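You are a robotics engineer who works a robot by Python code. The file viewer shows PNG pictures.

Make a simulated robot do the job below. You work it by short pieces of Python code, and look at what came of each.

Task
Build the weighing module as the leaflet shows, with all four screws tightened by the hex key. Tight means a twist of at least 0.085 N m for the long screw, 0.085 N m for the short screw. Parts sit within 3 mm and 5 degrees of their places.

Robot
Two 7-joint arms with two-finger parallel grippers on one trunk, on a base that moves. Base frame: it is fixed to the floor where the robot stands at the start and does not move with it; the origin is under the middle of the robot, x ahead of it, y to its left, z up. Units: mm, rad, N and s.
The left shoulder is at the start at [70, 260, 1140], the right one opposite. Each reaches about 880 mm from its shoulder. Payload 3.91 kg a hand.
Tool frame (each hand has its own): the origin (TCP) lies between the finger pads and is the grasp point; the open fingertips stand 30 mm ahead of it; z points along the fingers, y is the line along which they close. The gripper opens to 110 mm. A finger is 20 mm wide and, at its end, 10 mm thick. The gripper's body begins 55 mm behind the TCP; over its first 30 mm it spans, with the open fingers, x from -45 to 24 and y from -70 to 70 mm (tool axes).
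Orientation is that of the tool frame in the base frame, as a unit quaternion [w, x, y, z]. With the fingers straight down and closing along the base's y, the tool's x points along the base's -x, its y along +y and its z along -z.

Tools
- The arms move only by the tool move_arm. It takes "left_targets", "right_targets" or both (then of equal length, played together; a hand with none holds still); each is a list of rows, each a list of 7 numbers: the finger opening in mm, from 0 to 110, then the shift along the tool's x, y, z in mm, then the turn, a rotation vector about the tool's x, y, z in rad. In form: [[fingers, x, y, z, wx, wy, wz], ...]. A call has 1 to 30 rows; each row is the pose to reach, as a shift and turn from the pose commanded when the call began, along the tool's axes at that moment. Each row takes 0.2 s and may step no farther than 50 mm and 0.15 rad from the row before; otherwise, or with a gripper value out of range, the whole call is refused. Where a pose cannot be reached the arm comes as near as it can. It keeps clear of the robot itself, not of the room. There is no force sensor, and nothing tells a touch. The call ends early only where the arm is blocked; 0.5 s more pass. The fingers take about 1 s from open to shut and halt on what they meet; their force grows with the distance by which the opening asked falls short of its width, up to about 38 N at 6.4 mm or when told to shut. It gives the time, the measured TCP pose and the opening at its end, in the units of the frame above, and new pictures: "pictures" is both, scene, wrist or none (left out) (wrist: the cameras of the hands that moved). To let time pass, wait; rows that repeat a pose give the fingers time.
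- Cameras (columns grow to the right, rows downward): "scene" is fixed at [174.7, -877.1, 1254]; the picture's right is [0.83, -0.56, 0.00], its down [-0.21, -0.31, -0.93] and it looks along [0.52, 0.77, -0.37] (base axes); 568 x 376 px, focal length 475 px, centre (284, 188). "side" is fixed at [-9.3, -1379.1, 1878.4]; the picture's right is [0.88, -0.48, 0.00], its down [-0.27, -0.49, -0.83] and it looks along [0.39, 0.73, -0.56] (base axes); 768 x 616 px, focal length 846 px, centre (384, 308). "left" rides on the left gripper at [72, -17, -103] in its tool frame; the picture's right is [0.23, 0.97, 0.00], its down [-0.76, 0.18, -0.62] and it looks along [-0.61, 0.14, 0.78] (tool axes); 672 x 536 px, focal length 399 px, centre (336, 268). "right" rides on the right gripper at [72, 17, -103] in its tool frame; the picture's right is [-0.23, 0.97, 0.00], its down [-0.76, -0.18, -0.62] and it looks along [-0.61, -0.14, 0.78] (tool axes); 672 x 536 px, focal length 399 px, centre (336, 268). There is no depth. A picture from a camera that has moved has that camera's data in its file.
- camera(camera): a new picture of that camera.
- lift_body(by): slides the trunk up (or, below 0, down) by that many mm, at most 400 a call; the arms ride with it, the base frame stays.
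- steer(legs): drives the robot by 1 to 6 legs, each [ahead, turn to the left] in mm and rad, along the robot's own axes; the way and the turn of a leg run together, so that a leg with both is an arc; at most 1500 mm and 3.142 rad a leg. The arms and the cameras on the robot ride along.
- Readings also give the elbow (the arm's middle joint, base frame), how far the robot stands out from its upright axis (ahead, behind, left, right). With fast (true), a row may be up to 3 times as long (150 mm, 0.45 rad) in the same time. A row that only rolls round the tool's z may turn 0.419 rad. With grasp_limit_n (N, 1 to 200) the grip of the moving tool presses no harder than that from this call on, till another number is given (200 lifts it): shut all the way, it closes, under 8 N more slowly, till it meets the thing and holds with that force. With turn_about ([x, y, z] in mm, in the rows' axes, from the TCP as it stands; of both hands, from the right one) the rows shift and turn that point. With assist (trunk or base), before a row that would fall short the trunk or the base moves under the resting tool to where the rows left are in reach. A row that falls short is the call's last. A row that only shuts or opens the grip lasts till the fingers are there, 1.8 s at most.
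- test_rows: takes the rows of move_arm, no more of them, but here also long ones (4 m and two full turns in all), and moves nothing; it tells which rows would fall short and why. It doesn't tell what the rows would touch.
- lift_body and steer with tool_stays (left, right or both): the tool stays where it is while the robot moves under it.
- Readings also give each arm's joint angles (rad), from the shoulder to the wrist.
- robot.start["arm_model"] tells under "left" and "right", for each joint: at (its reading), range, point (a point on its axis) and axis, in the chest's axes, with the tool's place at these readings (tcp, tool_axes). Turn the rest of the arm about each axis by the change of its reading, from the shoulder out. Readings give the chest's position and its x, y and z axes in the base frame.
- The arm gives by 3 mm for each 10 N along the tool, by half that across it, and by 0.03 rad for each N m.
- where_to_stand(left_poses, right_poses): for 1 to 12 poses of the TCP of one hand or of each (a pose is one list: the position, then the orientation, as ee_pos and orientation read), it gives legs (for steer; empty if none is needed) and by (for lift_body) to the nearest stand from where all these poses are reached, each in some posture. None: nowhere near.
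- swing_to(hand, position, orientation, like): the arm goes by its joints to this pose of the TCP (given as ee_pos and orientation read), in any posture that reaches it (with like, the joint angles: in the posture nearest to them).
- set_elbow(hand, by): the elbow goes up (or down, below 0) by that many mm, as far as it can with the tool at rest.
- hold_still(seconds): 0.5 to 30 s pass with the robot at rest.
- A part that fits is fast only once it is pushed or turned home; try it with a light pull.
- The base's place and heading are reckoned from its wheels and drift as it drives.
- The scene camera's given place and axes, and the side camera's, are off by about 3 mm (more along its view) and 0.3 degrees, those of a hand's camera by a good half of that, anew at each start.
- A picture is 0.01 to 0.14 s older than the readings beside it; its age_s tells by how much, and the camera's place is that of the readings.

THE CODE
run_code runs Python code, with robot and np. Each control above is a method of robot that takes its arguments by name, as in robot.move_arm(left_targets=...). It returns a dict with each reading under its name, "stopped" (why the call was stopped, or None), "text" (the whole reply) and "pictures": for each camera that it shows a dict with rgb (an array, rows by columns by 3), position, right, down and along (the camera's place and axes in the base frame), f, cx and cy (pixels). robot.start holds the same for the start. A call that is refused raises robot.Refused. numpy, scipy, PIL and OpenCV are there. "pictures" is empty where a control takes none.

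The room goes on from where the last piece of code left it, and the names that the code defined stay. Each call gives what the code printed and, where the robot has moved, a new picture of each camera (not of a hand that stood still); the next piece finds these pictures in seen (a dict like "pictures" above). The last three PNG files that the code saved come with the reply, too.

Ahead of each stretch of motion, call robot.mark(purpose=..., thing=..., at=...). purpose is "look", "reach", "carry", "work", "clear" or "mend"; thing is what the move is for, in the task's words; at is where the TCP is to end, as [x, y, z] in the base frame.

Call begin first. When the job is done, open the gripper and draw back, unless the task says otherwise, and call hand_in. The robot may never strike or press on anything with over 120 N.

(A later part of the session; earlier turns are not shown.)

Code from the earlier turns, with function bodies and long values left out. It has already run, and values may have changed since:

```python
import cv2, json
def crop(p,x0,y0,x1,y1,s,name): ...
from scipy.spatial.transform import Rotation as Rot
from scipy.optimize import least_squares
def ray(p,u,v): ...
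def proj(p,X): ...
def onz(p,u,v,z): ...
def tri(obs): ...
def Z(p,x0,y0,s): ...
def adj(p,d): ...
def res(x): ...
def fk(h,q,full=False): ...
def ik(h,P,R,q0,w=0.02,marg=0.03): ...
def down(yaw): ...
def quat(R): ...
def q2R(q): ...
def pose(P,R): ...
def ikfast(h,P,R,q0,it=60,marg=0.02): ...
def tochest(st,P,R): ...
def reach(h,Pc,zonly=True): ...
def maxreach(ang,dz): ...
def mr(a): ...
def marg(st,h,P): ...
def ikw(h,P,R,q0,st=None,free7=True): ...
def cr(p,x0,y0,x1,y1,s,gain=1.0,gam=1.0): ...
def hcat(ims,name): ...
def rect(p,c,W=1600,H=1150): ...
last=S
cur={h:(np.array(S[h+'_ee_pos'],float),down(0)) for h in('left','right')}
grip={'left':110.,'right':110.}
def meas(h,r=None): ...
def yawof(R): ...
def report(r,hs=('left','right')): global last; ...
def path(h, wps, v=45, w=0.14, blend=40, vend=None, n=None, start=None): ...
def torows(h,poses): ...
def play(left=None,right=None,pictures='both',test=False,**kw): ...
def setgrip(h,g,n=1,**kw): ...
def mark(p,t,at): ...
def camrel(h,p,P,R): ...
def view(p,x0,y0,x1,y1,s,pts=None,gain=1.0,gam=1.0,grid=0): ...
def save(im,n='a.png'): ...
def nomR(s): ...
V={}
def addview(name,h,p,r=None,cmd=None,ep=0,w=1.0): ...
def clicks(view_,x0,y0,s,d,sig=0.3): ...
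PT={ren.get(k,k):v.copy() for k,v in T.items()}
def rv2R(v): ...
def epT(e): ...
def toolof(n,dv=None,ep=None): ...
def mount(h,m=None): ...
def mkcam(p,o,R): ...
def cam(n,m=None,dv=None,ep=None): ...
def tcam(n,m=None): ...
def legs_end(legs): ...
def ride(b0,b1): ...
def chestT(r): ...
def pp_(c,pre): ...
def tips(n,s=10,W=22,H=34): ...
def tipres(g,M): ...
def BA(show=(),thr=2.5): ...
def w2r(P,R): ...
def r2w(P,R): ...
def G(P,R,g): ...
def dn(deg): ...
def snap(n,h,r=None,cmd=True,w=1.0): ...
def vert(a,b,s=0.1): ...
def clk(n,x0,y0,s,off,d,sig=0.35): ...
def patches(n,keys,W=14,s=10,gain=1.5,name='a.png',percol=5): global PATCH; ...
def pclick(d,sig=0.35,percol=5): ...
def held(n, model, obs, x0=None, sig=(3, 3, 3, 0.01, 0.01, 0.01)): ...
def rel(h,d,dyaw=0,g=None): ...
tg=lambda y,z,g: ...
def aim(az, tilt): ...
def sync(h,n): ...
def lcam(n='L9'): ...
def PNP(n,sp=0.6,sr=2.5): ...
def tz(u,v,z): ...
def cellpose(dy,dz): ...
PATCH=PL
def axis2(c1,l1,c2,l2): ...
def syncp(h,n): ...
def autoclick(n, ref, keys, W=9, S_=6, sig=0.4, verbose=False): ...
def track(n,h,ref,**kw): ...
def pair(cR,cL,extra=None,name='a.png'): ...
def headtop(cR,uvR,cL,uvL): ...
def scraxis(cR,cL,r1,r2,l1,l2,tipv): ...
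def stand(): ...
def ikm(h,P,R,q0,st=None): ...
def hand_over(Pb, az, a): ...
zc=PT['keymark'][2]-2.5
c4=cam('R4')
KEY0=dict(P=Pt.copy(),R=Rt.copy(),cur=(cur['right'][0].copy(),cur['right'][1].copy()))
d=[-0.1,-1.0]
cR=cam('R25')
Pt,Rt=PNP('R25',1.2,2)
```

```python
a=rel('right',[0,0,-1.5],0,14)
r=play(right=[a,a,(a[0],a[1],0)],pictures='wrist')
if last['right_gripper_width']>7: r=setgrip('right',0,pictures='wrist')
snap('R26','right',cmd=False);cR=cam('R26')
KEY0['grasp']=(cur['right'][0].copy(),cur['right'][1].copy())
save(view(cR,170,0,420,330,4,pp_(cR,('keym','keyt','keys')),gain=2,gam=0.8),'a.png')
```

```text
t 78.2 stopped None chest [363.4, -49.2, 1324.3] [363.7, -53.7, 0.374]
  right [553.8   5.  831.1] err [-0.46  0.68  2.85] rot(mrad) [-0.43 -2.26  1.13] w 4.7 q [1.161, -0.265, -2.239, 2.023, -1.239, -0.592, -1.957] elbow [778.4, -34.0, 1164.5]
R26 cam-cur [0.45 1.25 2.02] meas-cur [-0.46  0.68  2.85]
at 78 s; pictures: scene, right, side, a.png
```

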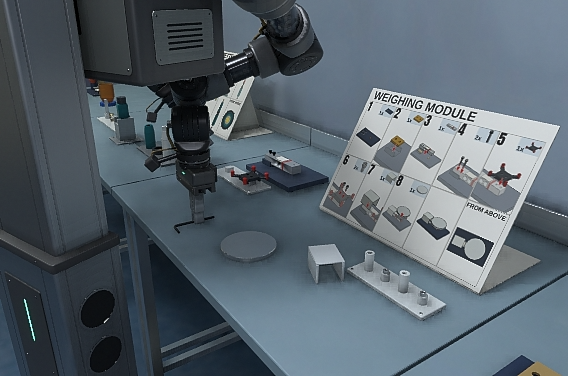

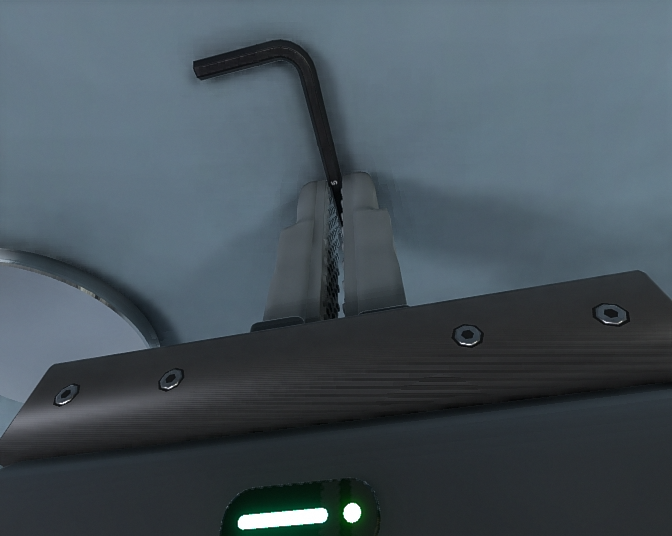

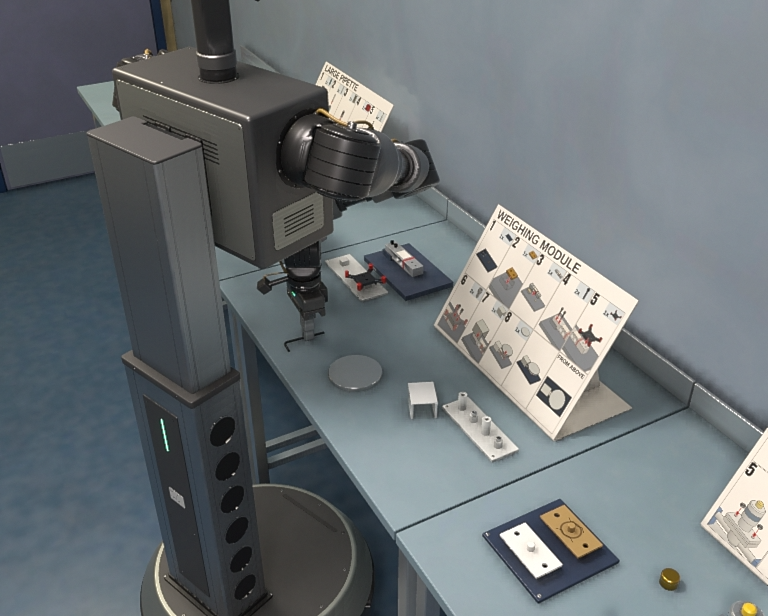

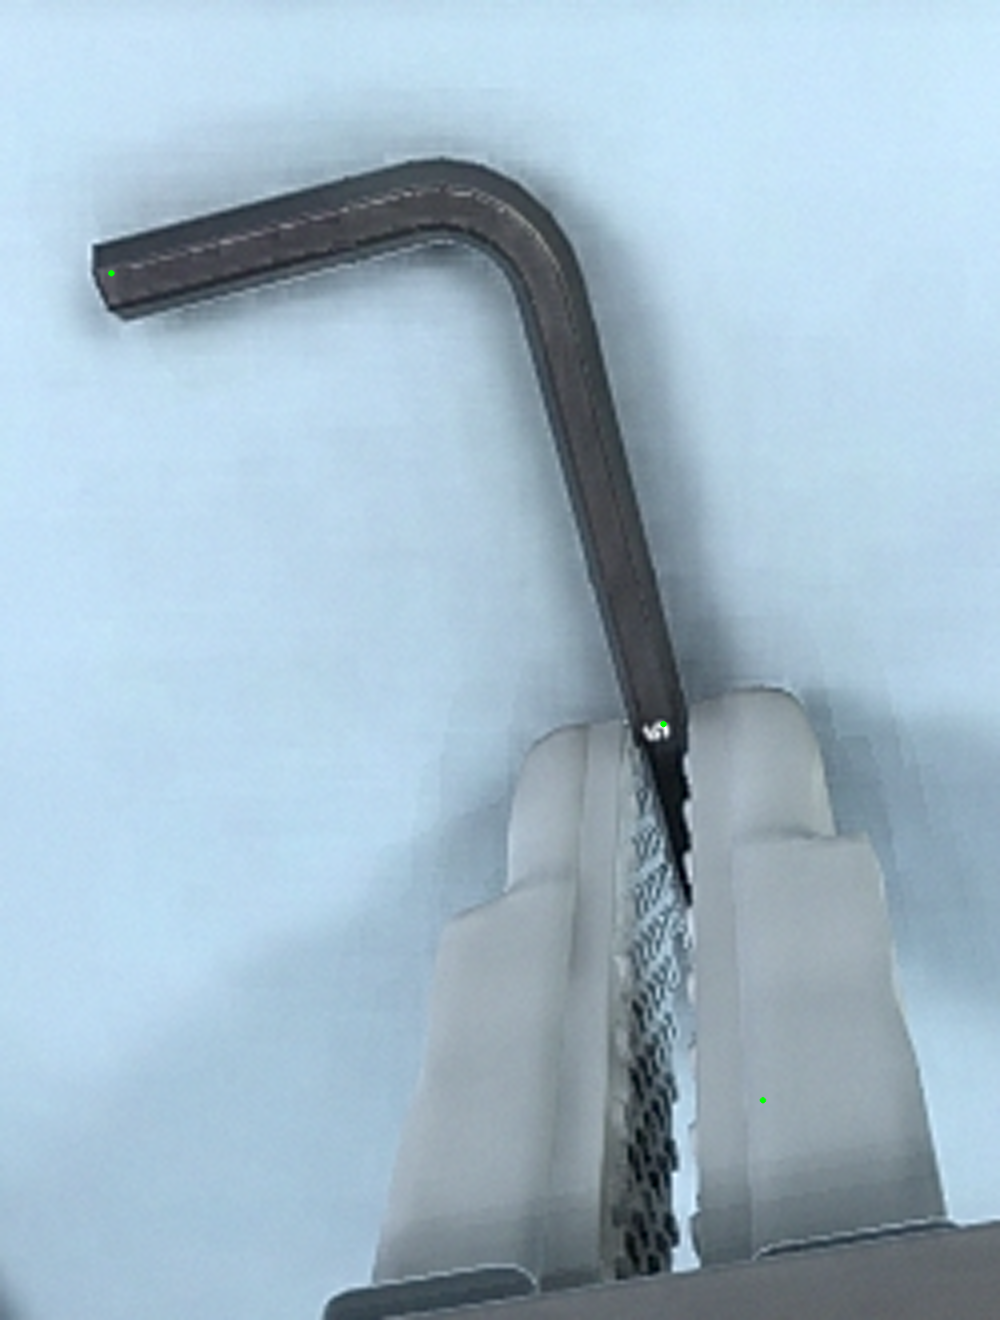

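```python
Pb=np.array([760.,90,1000]);A_,B_=hand_over(Pb,-80,45);u=B_[1][:,2]
pr_=[rel('right',[0,0,8]),rel('right',[4,0,28])]
pr_+=path('right',[rel('right',[30,5,62]),G(A_[0],A_[1],0)],v=35,w=0.13,blend=30,start=pr_[-1][:2])
pl_=path('left',[G([705,235,985],Rot.from_matrix([r2w(*cur['left'])[1],B_[1]]).mean().as_matrix(),60),G(B_[0]-48*u,B_[1],30)],n=len(pr_),blend=60)
rt_=play(left=pl_,right=pr_,test=True)
mark('carry','hex key',w2r(*A_)[0])
if 'every row' in rt_['text']:
    r=play(left=pl_,right=pr_)
    snap('R27','right',cmd=False);snap('L17','left',cmd=False)
```

```text
17 rows: every row is in reach
t 82.4 stopped None chest [363.7, -48.7, 1326.4] [363.7, -53.7, 0.374]
  left [ 756.8  127.6 1037.5] err [-0.27 -0.88  0.23] rot(mrad) [ 1.26  3.47 -1.2 ] w 29.9 q [1.422, 0.546, -1.723, 1.974, -0.679, 0.091, 2.754] elbow [584.1, 500.0, 1272.8]
  right [773.9  38.8 981.5] err [-0.24  3.09 -0.15] rot(mrad) [ 3.17  2.88 -2.97] w 4.7 q [1.176, 0.719, -1.676, 2.142, -0.571, -0.325, -1.88] elbow [868.1, -374.5, 1207.1]
R27 cam-cur [0.3  2.02 0.64] meas-cur [-0.24  3.09 -0.15]
L17 cam-cur [-0.31 -0.54  0.72] meas-cur [-0.27 -0.88  0.23]
at 82 s; pictures: scene, right, left, side
```

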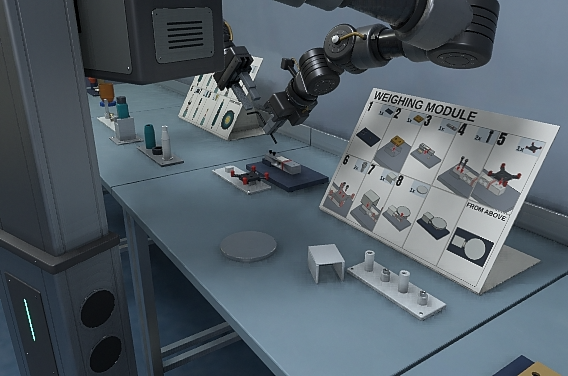

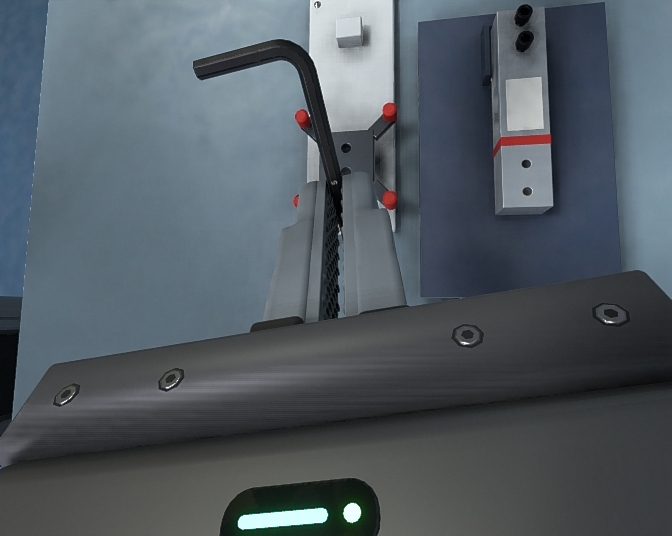

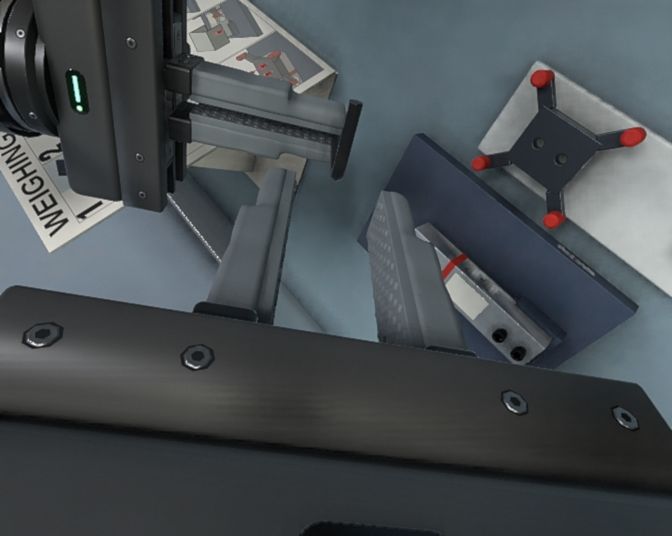

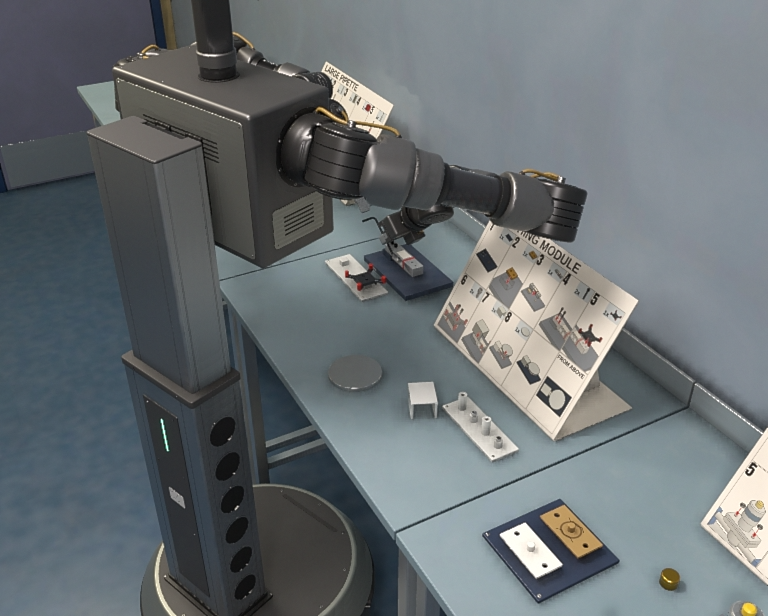

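```python
patches('R27',['base c1','base c2','base c3','base c4','C h1','C h2','sph2','sp2','sp3','sp4'],percol=5,name='a.png');PR=PATCH
patches('L17',['base c1','base c2','base c4','sph1','sph2','sp1','sp2','sp3','sp4','C bN'],percol=5,name='b.png');PL=PATCH
hcat([view(cam('R27'),185,30,355,200,5,None,gain=2.2,gam=0.8),view(cam('L17'),300,90,380,195,9,None,gain=2.2,gam=0.8)],'c.png')
```

```text
at 82 s; pictures: a.png, b.png, c.png
```

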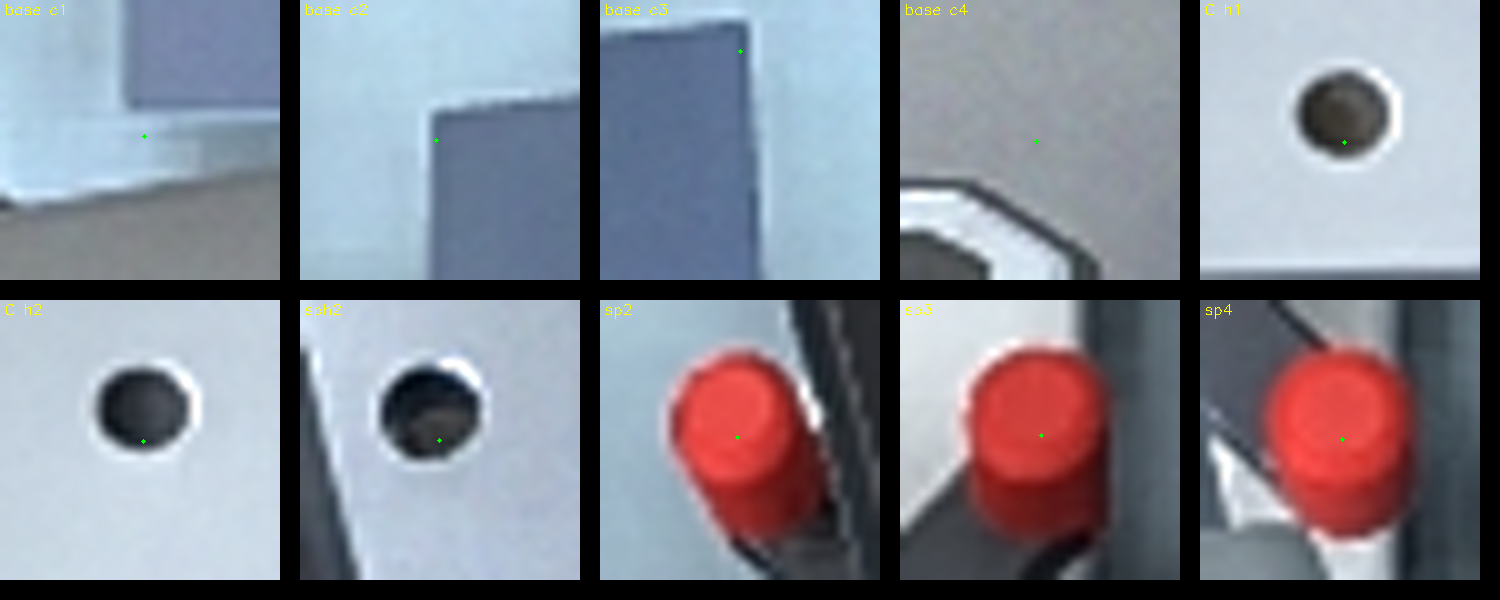

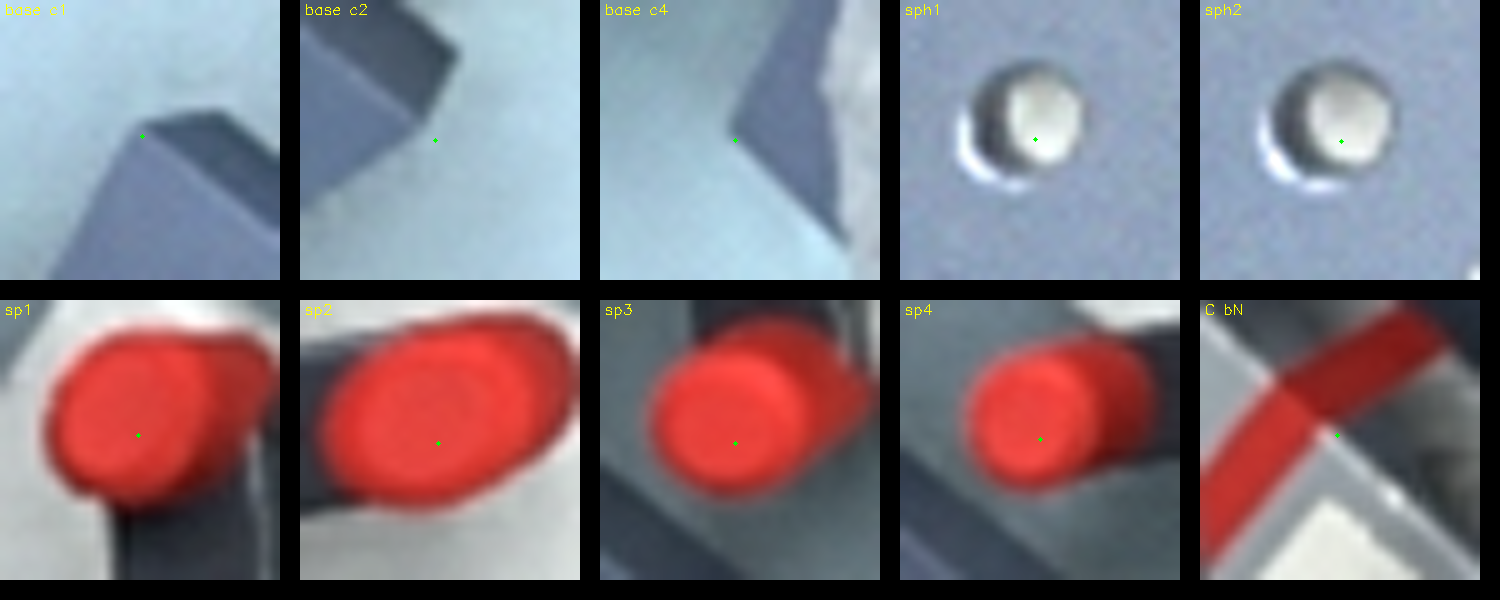

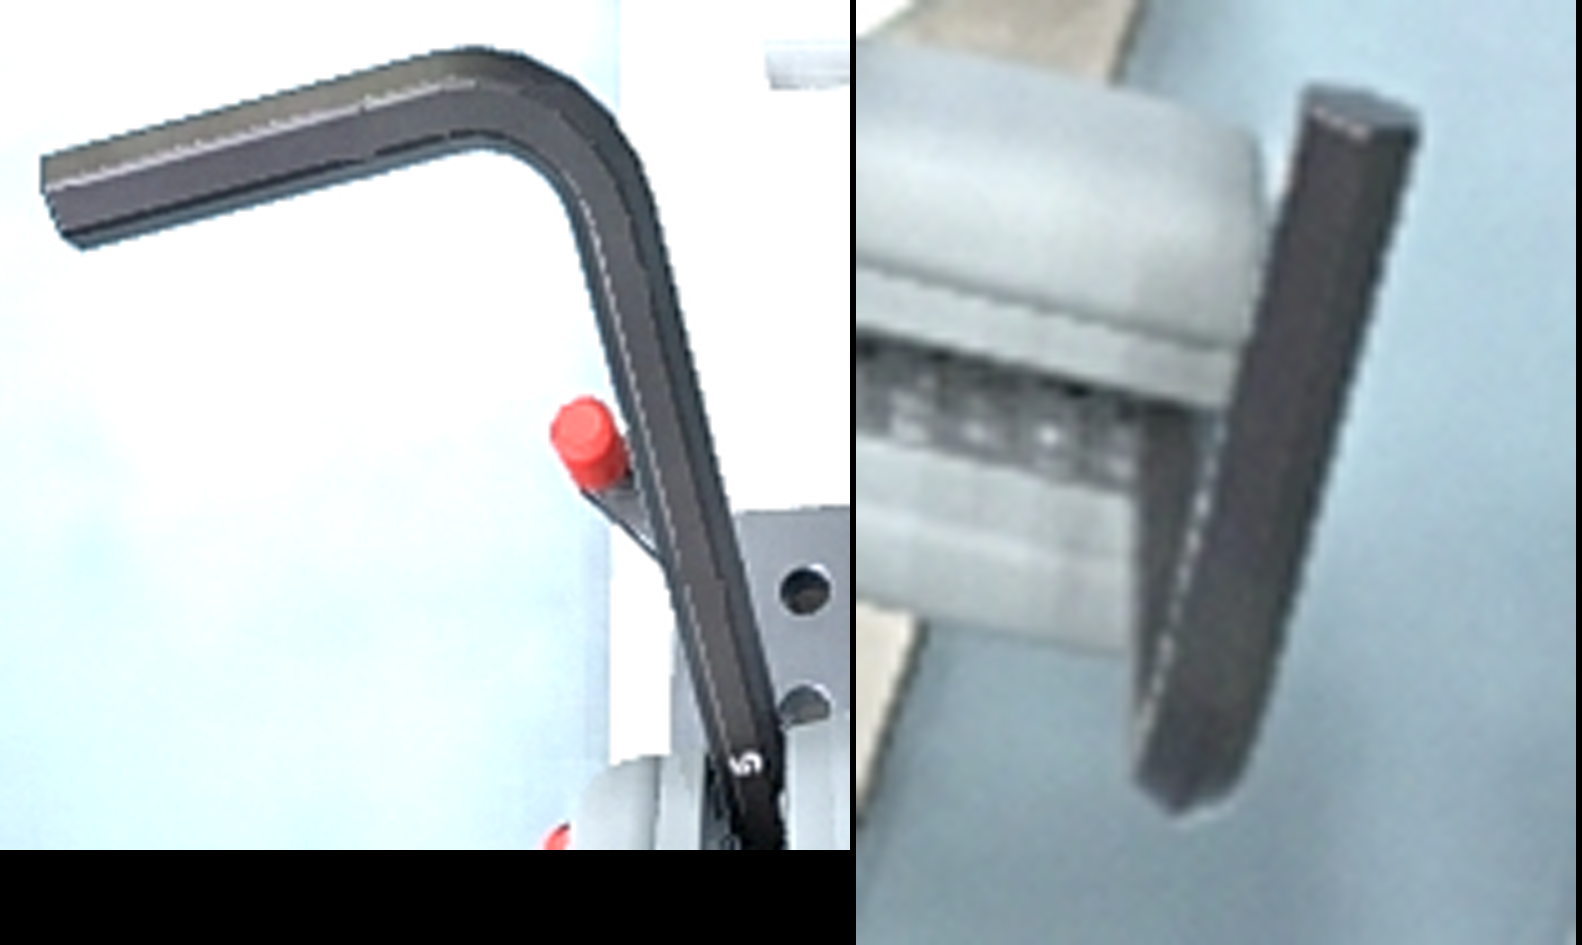

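```python
PATCH=PR;pclick({'base c1':(126,108),'base c2':(432,114),'base c3':(748,22),'C h1':(1343,114),'C h2':(143,409),'sph2':(430,414),'sp2':(731,406),'sp3':(1037,404),'sp4':(1337,407)},0.35,5)
PATCH=PL;pclick({'base c1':(139,123),'base c2':(423,125),'base c4':(728,130),'sph1':(1027,119),'sph2':(1333,120),'sp1':(124,414),'sp2':(421,424),'sp3':(724,425),'sp4':(1028,424),'C bN':(1320,428)},0.35,5)
V['R25']['w']=0.6;V['R27']['w']=0.7;V['L17']['w']=0.7
BA(('C h','sph'))
from scipy.ndimage import map_coordinates,gaussian_filter
KL,KS,KR=92.3,33.5,10.
def keyrings():
    out=[];hx=[(2.887*np.cos(a),2.887*np.sin(a)) for a in np.radians(np.arange(0,360,60))]
    def ring(c,t):
        n=np.cross([0,1,0],t);return(np.array(c,float),np.array(t,float),np.array([np.array(c)+a*n+b*np.array([0,1,0]) for a,b in hx]))
    for z in np.arange(KL-1.5,KR,-3.):out.append(ring([0,0,z],[0,0,1.]))
    for a in np.radians([20,45,70]): out.append(ring([KR-KR*np.cos(a),0,KR-KR*np.sin(a)],[-np.sin(a),0,np.cos(a)]))
    for x in np.arange(KR+1,KS-1,2.5):out.append(ring([x,0,0],[-1.,0,0]))
    return out,ring([0,0,KL],[0,0,1.]),ring([KS,0,0],[-1.,0,0])
KRG,KTIP,KEND=keyrings()
def keysil(c,P,R):
    pts=[]
    for i,(cen,t,vs) in enumerate(KRG):
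        a=proj(c,P+R@cen);d=proj(c,P+R@(cen+t))-a;d/=np.linalg.norm(d);n=np.array([-d[1],d[0]]);q=proj(c,P+vs@R.T);s=q@n
        pts.append((vs[s.argmax()],n,cen));pts.append((vs[s.argmin()],-n,cen))
    for (cen,t,vs),sg in((KTIP,1),(KEND,-1)):
        a=proj(c,P+R@cen);d=(proj(c,P+R@(cen+t))-a)*sg;d/=np.linalg.norm(d);q=proj(c,P+vs@R.T);pts.append((vs[(q@d).argmax()],d,cen))
    return pts
def keyfit(views,P,R,sig=(3,3,3,.05,.05,.05),rng_=(4,2,1.5),name='a.png',piv=(0,0,20),minc=10,zoom=6):
    # views: list of (cam, test(cen)->bool)
    P0_,R0_=P,R;piv=np.array(piv,float);x=np.zeros(6)
    def mk(x): R=R0_@rv2R(x[3:]);return P0_+R0_@(piv+x[:3])-R@piv,R
    Is=[gaussian_filter(cv2.cvtColor(c['rgb'],cv2.COLOR_RGB2GRAY).astype(float),0.4) for c,_ in views]
    for rr in rng_:
        P,R=mk(x);E=[]
        for (c,ok),I in zip(views,Is):
            e=[]
            for v,n,cen in keysil(c,P,R):
                if not ok(cen):continue
                a=proj(c,P+R@v)
                if not(6<a[0]<I.shape[1]-6 and 6<a[1]<I.shape[0]-6):continue
                ts=np.arange(-rr-0.5,rr+0.51,0.1);pr=map_coordinates(I,[a[1]+ts*n[1]-0.5,a[0]+ts*n[0]-0.5],order=3,prefilter=False)
                g=pr[10:]-pr[:-10];i=g.argmax()
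                if g[i]>minc and 0<i<len(g)-1: e.append((v,n,a+ts[i+5]*n))
            E.append(e)
        def f(x):
            P,R=mk(x);r=[]
            for (c,_),e in zip(views,E):
                if e: r.append(((proj(c,P+np.array([a[0] for a in e])@R.T)-np.array([a[2] for a in e]))*np.array([a[1] for a in e])).sum(1)/0.35)
            return np.concatenate(r+[x/np.array(sig)])
        s=least_squares(f,x,loss='soft_l1',x_scale=np.array([1,1,1,.01,.01,.01]));x=s.x
    P,R=mk(x);print('keyfit',[len(e) for e in E],'rms',np.sqrt(np.mean(s.fun[:-6]**2)).round(2),x[:3],x[3:]*1000)
    if name:
        ims=[]
        for (c,ok),e in zip(views,E):
            q=np.array([proj(c,P+R@v) for v,n,cen in keysil(c,P,R) if ok(cen)]);lo=np.maximum(q.min(0).astype(int)-14,0);hi=q.max(0).astype(int)+14
            ims.append(view(c,lo[0],lo[1],hi[0],hi[1],min(zoom,1000/(hi[1]-lo[1])),q,gain=1.8,gam=0.8))
        hcat(ims,name)
    return P,R
PA,RA=toolof('R27');PB,RB=toolof('L17')
KinA=(np.array([54.6,0,28.5]),np.array([[0,0,-1],[-1,0,0],[0,1,0.]]))
Pk_,Rk_=keyfit([(cam('R27'),lambda c:c[2]<42),(cam('L17'),lambda c:c[0]>3)],PA+RA@KinA[0],RA@KinA[1])
print('in A',RA.T@(Pk_-PA),Rot.from_matrix(KinA[1].T@RA.T@Rk_).as_rotvec()*1000)
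print('in B',RB.T@(Pk_-PB),Rot.from_matrix(RB.T@Rk_).as_rotvec()*1000,'tip',RB.T@(Pk_+Rk_@[0,0,KL]-PB))
```

```text
big L0 pk FNlow [ 0.08 -1.27]
  big L3 sp4 [-0.2   0.93]
  big L3 base c1 [-1.13 -0.16]
  big R17 pk BFo [-0.   -1.16]
chi2 631 n 1549 par 513
left [ 0.28  0.63  1.81 -2.13  2.1  -0.6 ] +- [0.2  0.15 0.28 0.88 0.75 0.67]
right [ 0.94 -1.05 -2.61 -1.07 -1.83 -2.21] +- [0.2  0.17 0.3  0.95 0.96 0.72]
ep 1 [-4.19 -3.12 -0.98 -1.01 -0.1  -7.45]
C h1 [868.17  88.19 844.29] +- [0.42 0.46 0.52]
C h2 [868.11 105.97 844.3 ] +- [0.42 0.45 0.52]
C h3 [868.   184.71 844.12] +- [0.45 0.44 0.51]
C h4 [867.9  202.68 844.1 ] +- [0.45 0.43 0.51]
sph1 [750.23 111.52 828.22] +- [0.37 0.36 0.45]
sph2 [750.19 129.45 828.13] +- [0.38 0.36 0.45]
keyfit [39, 17] rms 1.18 [-0.05  1.31  0.21] [-89.65  11.04  -6.12]
in A [54.31  0.28 28.03] [-89.65  11.04  -6.12]
in B [-1.1   1.47 51.5 ] [-90.4    9.4   -6.25] tip [ -0.21   9.8  143.42]
at 82 s; pictures: a.png
```

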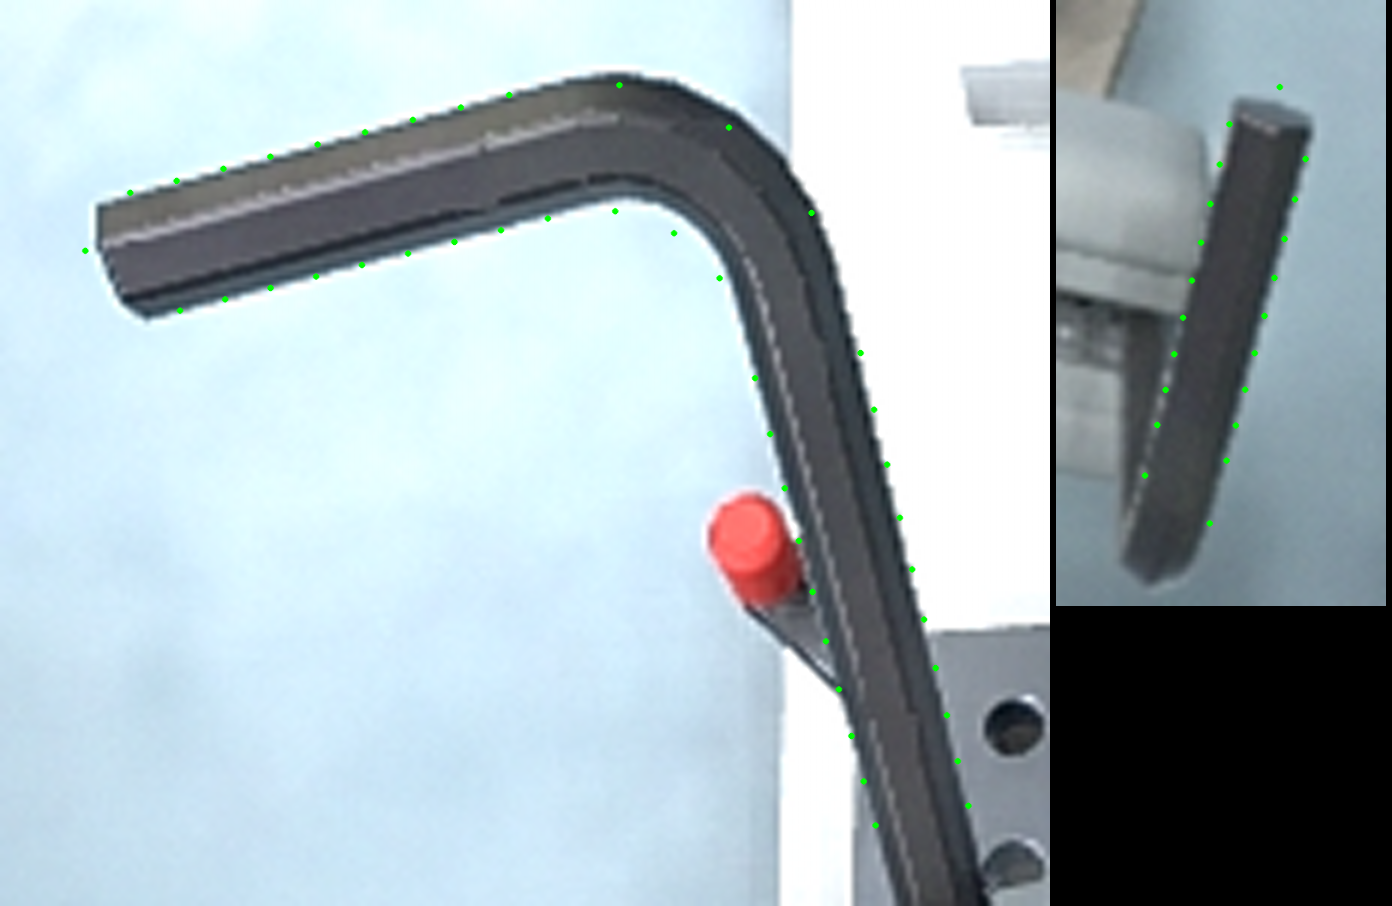

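```python
KL,KS,KR=92.0,33.0,7.5;KRG,KTIP,KEND=keyrings()
Pk_,Rk_=keyfit([(cam('R27'),lambda c:c[2]<42),(cam('L17'),lambda c:c[0]>3)],PA+RA@KinA[0],RA@KinA[1],sig=(3,3,3,.003,.02,.02))
print('in A',RA.T@(Pk_-PA),Rot.from_matrix(KinA[1].T@RA.T@Rk_).as_rotvec()*1000)
print('in B',RB.T@(Pk_-PB),Rot.from_matrix(RB.T@Rk_).as_rotvec()*1000,'tip',RB.T@(Pk_+Rk_@[0,0,KL]-PB))
KinA2=(RA.T@(Pk_-PA),RA.T@Rk_)
```

```text
keyfit [48, 19] rms 1.47 [-0.23 -0.84  0.22] [-3.18  6.43 12.16]
in A [54.38  0.36 27.59] [-3.18  6.43 12.16]
in B [-1.19  1.04 51.43] [-3.95  4.8  12.11] tip [ -0.75   1.4  143.43]
at 82 s; pictures: a.png
```

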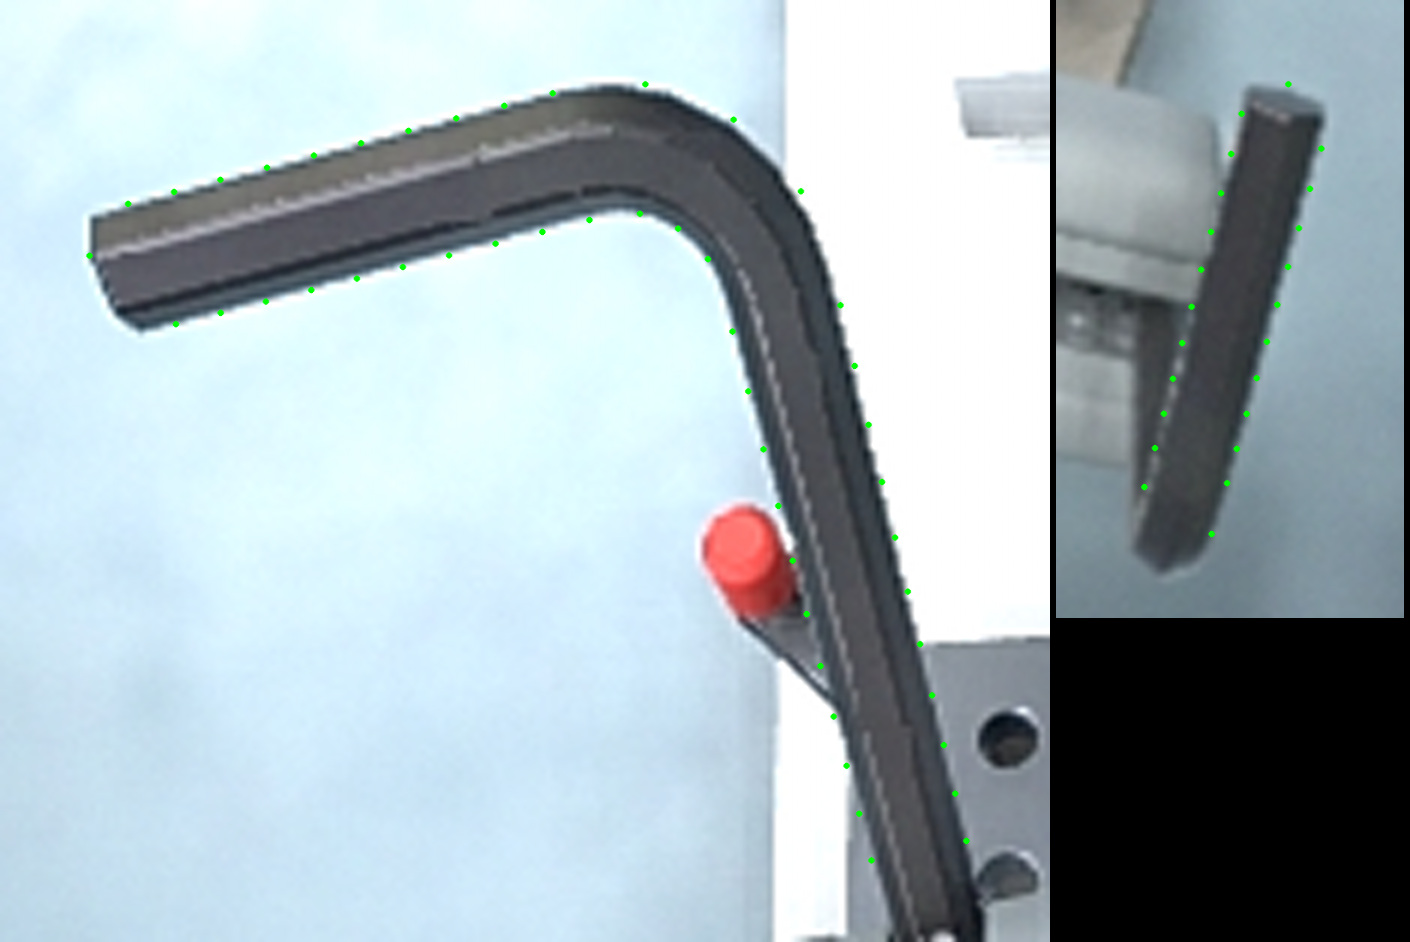

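```python
KR=8.0;KRG,KTIP,KEND=keyrings()
def trel(h,d,rv=(0,0,0),g=None):
    P,R=cur[h];return (P+R@np.array(d,float),R@rv2R(np.array(rv,float)),grip[h] if g is None else g)
rv=[-0.002,0.004,0.008]
mark('reach','hex key',trel('left',[-1,1.1,48.4])[0])
r=play(left=[trel('left',[-0.5,0.5,10],rv,26),trel('left',[-1,1.05,28],rv,20),trel('left',[-1,1.05,42],rv,16),trel('left',[-1,1.05,48.4],rv,16)],pictures='wrist')
track('L18','left','L17');track('R28','right','R27')
PA,RA=toolof('R28');PB,RB=toolof('L18');Pk_,Rk_=PA+RA@KinA2[0],RA@KinA2[1]
print('in B',RB.T@(Pk_-PB),Rot.from_matrix(RB.T@Rk_).as_rotvec()*1000,'tip',RB.T@(Pk_+Rk_@[0,0,KL]-PB))
X=np.array([PB+RB@np.array([a,b,30]) for a in(-10,10) for b in(-8.5,8.5)])
hcat([view(cam('R28'),185,0,400,200,4.5,proj(cam('R28'),X),gain=1.8,gam=0.8),view(cam('L18'),280,110,400,260,6,np.array([proj(cam('L18'),Pk_+Rk_@v) for v,n,c in keysil(cam('L18'),Pk_,Rk_)]),gain=2,gam=0.8)],'c.png')
```

```text
t 83.7 stopped None chest [363.8, -49.1, 1326.4] [363.7, -53.7, 0.374]
  left [ 765.    96.6 1002.7] err [0.89 0.82 0.44] rot(mrad) [-3.99  7.82  2.19] w 15.7 q [1.361, 0.454, -1.756, 1.904, -0.635, 0.031, 2.726] elbow [603.5, 470.7, 1247.5]
L18 cam-cur [ 0.13 -0.08  1.39] meas-cur [0.89 0.82 0.44]
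4 points
L18 tool [ 761.4    93.49 1001.85] yaw 9.8 tilt [ 117.58 -698.73] | -cmd [0.79 0.79 0.66] [-5.38  6.49  5.22] maxres 1.0
R28 cam-cur [0.63 1.84 0.74] meas-cur [ 0.16  2.89 -0.05]
7 points
R28 tool [770.82  33.54 980.22] yaw -80.09 tilt [-122.69  697.88] | -cmd [ 0.62  1.   -0.41] [ 1.8   0.9  -0.89] maxres 1.2
in B [ 0.69 -0.12  3.76] [-7.34  2.01 13.22] tip [ 0.87  0.55 95.76]
at 84 s; pictures: scene, left, side, c.png
```

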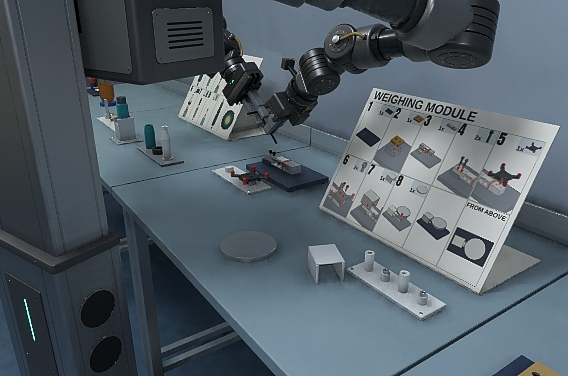

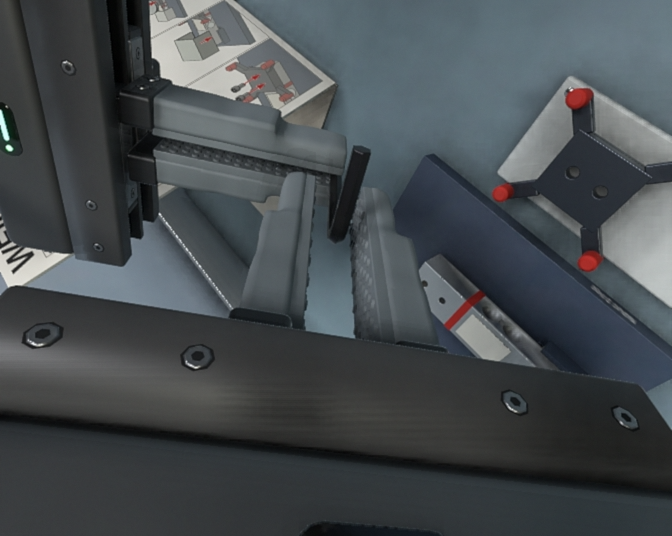

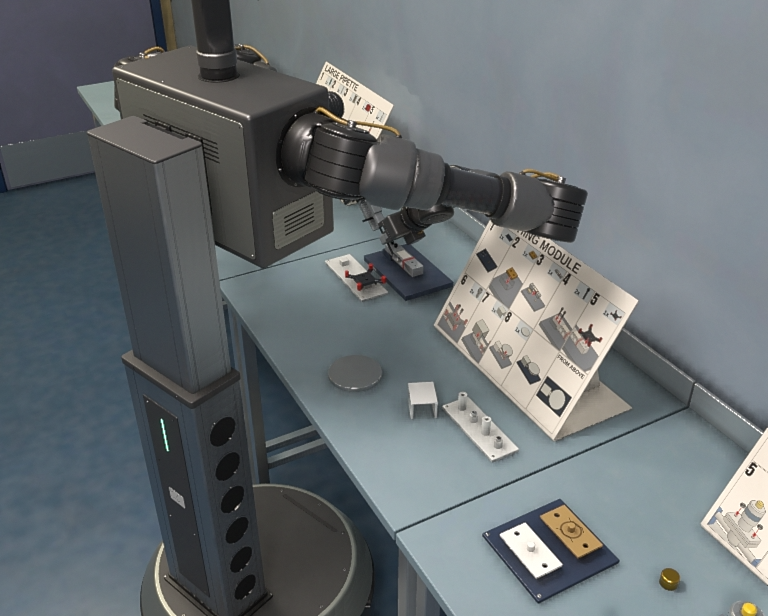

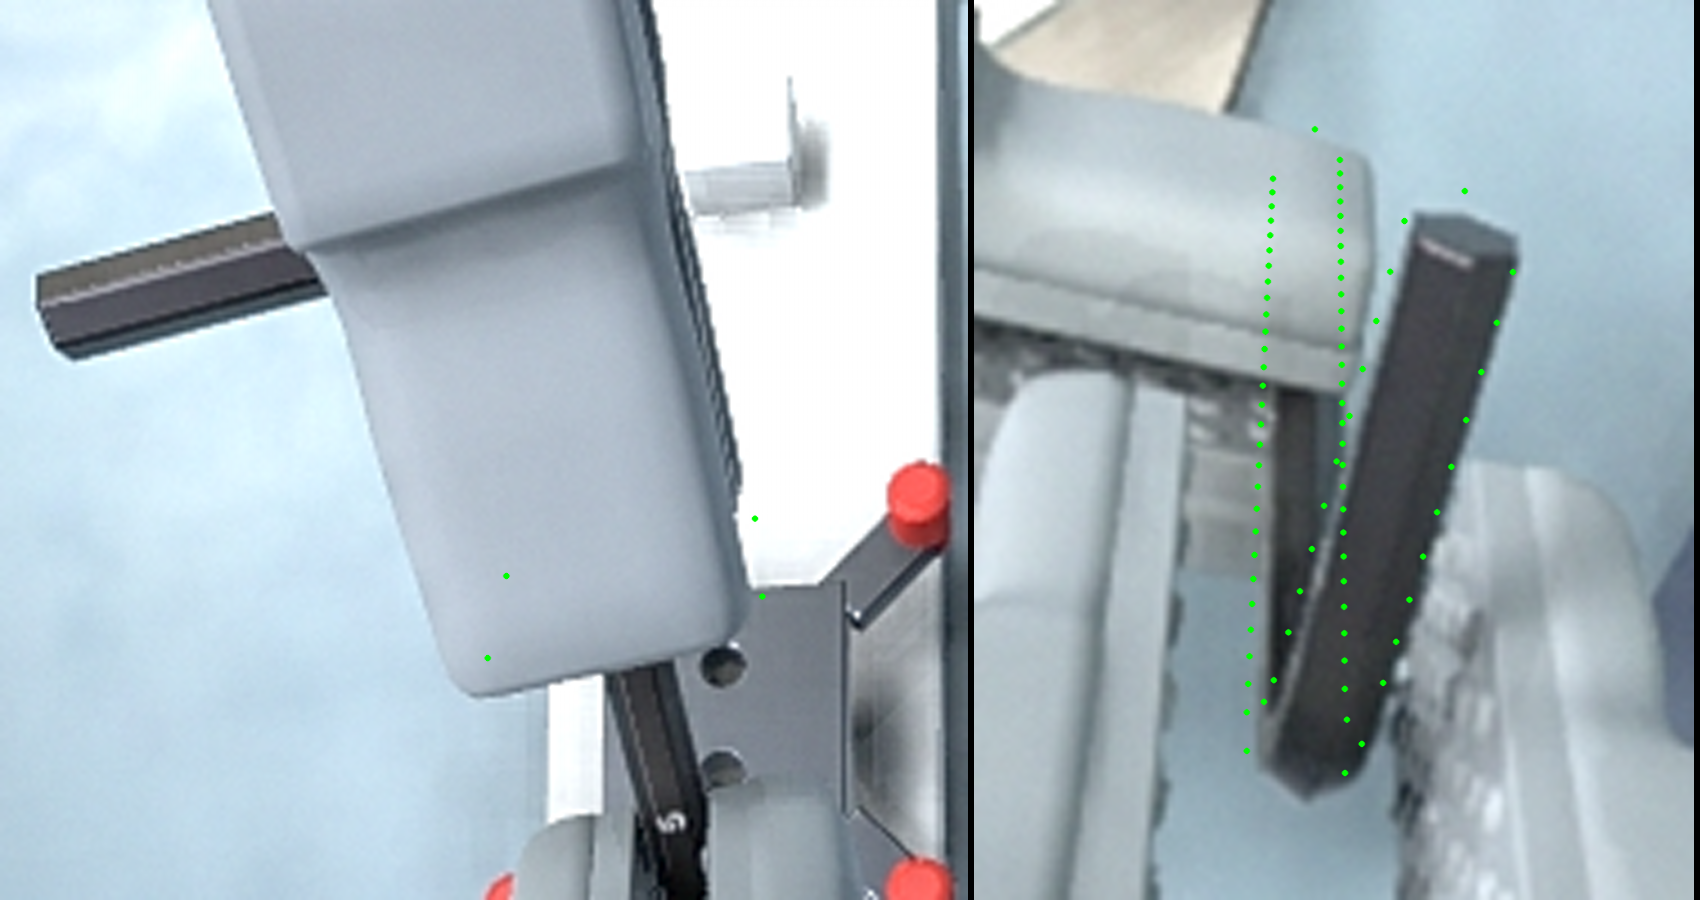

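```python
r=setgrip('left',0,pictures='wrist')
print(last['left_gripper_width'])
if 2.5<last['left_gripper_width']<6:
    mark('clear','hex key',trel('right',[0,0,-22])[0])
    HO=dict(left=(cur['left'][0].copy(),cur['left'][1].copy()),right=(cur['right'][0].copy(),cur['right'][1].copy()))
    r=play(right=[trel('right',[0,0,0],g=16),trel('right',[0,0,0],g=24),trel('right',[0,0,-6],g=34),trel('right',[-3,0,-18],g=44),trel('right',[-5,0,-24],g=50)],pictures='wrist')
    track('L19','left','L17');track('R29','right','R27')
    PB,RB=toolof('L19')
    Pk_,Rk_=keyfit([(cam('R29'),lambda c:c[2]>36 or c[0]>16),(cam('L19'),lambda c:c[0]>10 or c[2]>30)],PB+RB@np.array([0,0,3.5]),RB,sig=(2,1,2,.02,.03,.03),piv=(0,0,40))
    print('in B',RB.T@(Pk_-PB),Rot.from_matrix(RB.T@Rk_).as_rotvec()*1000,'tip',RB.T@(Pk_+Rk_@[0,0,KL]-PB))
```

```text
t 84.5 stopped None chest [363.6, -49.0, 1326.4] [363.7, -53.7, 0.374]
  left [ 764.9   96.7 1002.4] err [0.79 0.92 0.14] rot(mrad) [-3.99  7.82  2.19] w 4.7 q [1.361, 0.452, -1.758, 1.904, -0.635, 0.031, 2.726] elbow [603.5, 470.7, 1247.5]
4.7
t 86.6 stopped None chest [363.7, -49.2, 1326.4] [363.7, -53.7, 0.374]
  right [778.2  15.6 995.1] err [0.35 0.08 0.04] rot(mrad) [ 3.07  3.96 -5.57] w 50.7 q [1.199, 0.785, -1.665, 2.187, -0.59, -0.293, -1.873] elbow [864.2, -396.6, 1218.8]
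L19 cam-cur [ 0.08 -0.29  1.15] meas-cur [0.79 0.52 0.24]
4 points
L19 tool [ 761.32   93.17 1001.66] yaw 9.77 tilt [ 117.09 -698.83] | -cmd [0.7  0.46 0.48] [-5.41  6.56  4.6 ] maxres 1.0
R29 cam-cur [2.62 0.15 0.05] meas-cur [0.35 0.08 0.04]
4 points
R29 tool [775.23  12.73 994.01] yaw -80.27 tilt [-123.97  698.56] | -cmd [ 1.47  0.39 -0.06] [ 2.62  3.49 -1.68] maxres 0.5
keyfit [54, 41] rms 1.85 [ 0.65 -0.22 -0.05] [-7.9  -0.72 17.04]
in B [ 0.68 -0.53  3.45] [-7.9  -0.72 17.04] tip [ 0.61  0.19 95.45]
at 87 s; pictures: scene, right, left, side, a.png
```

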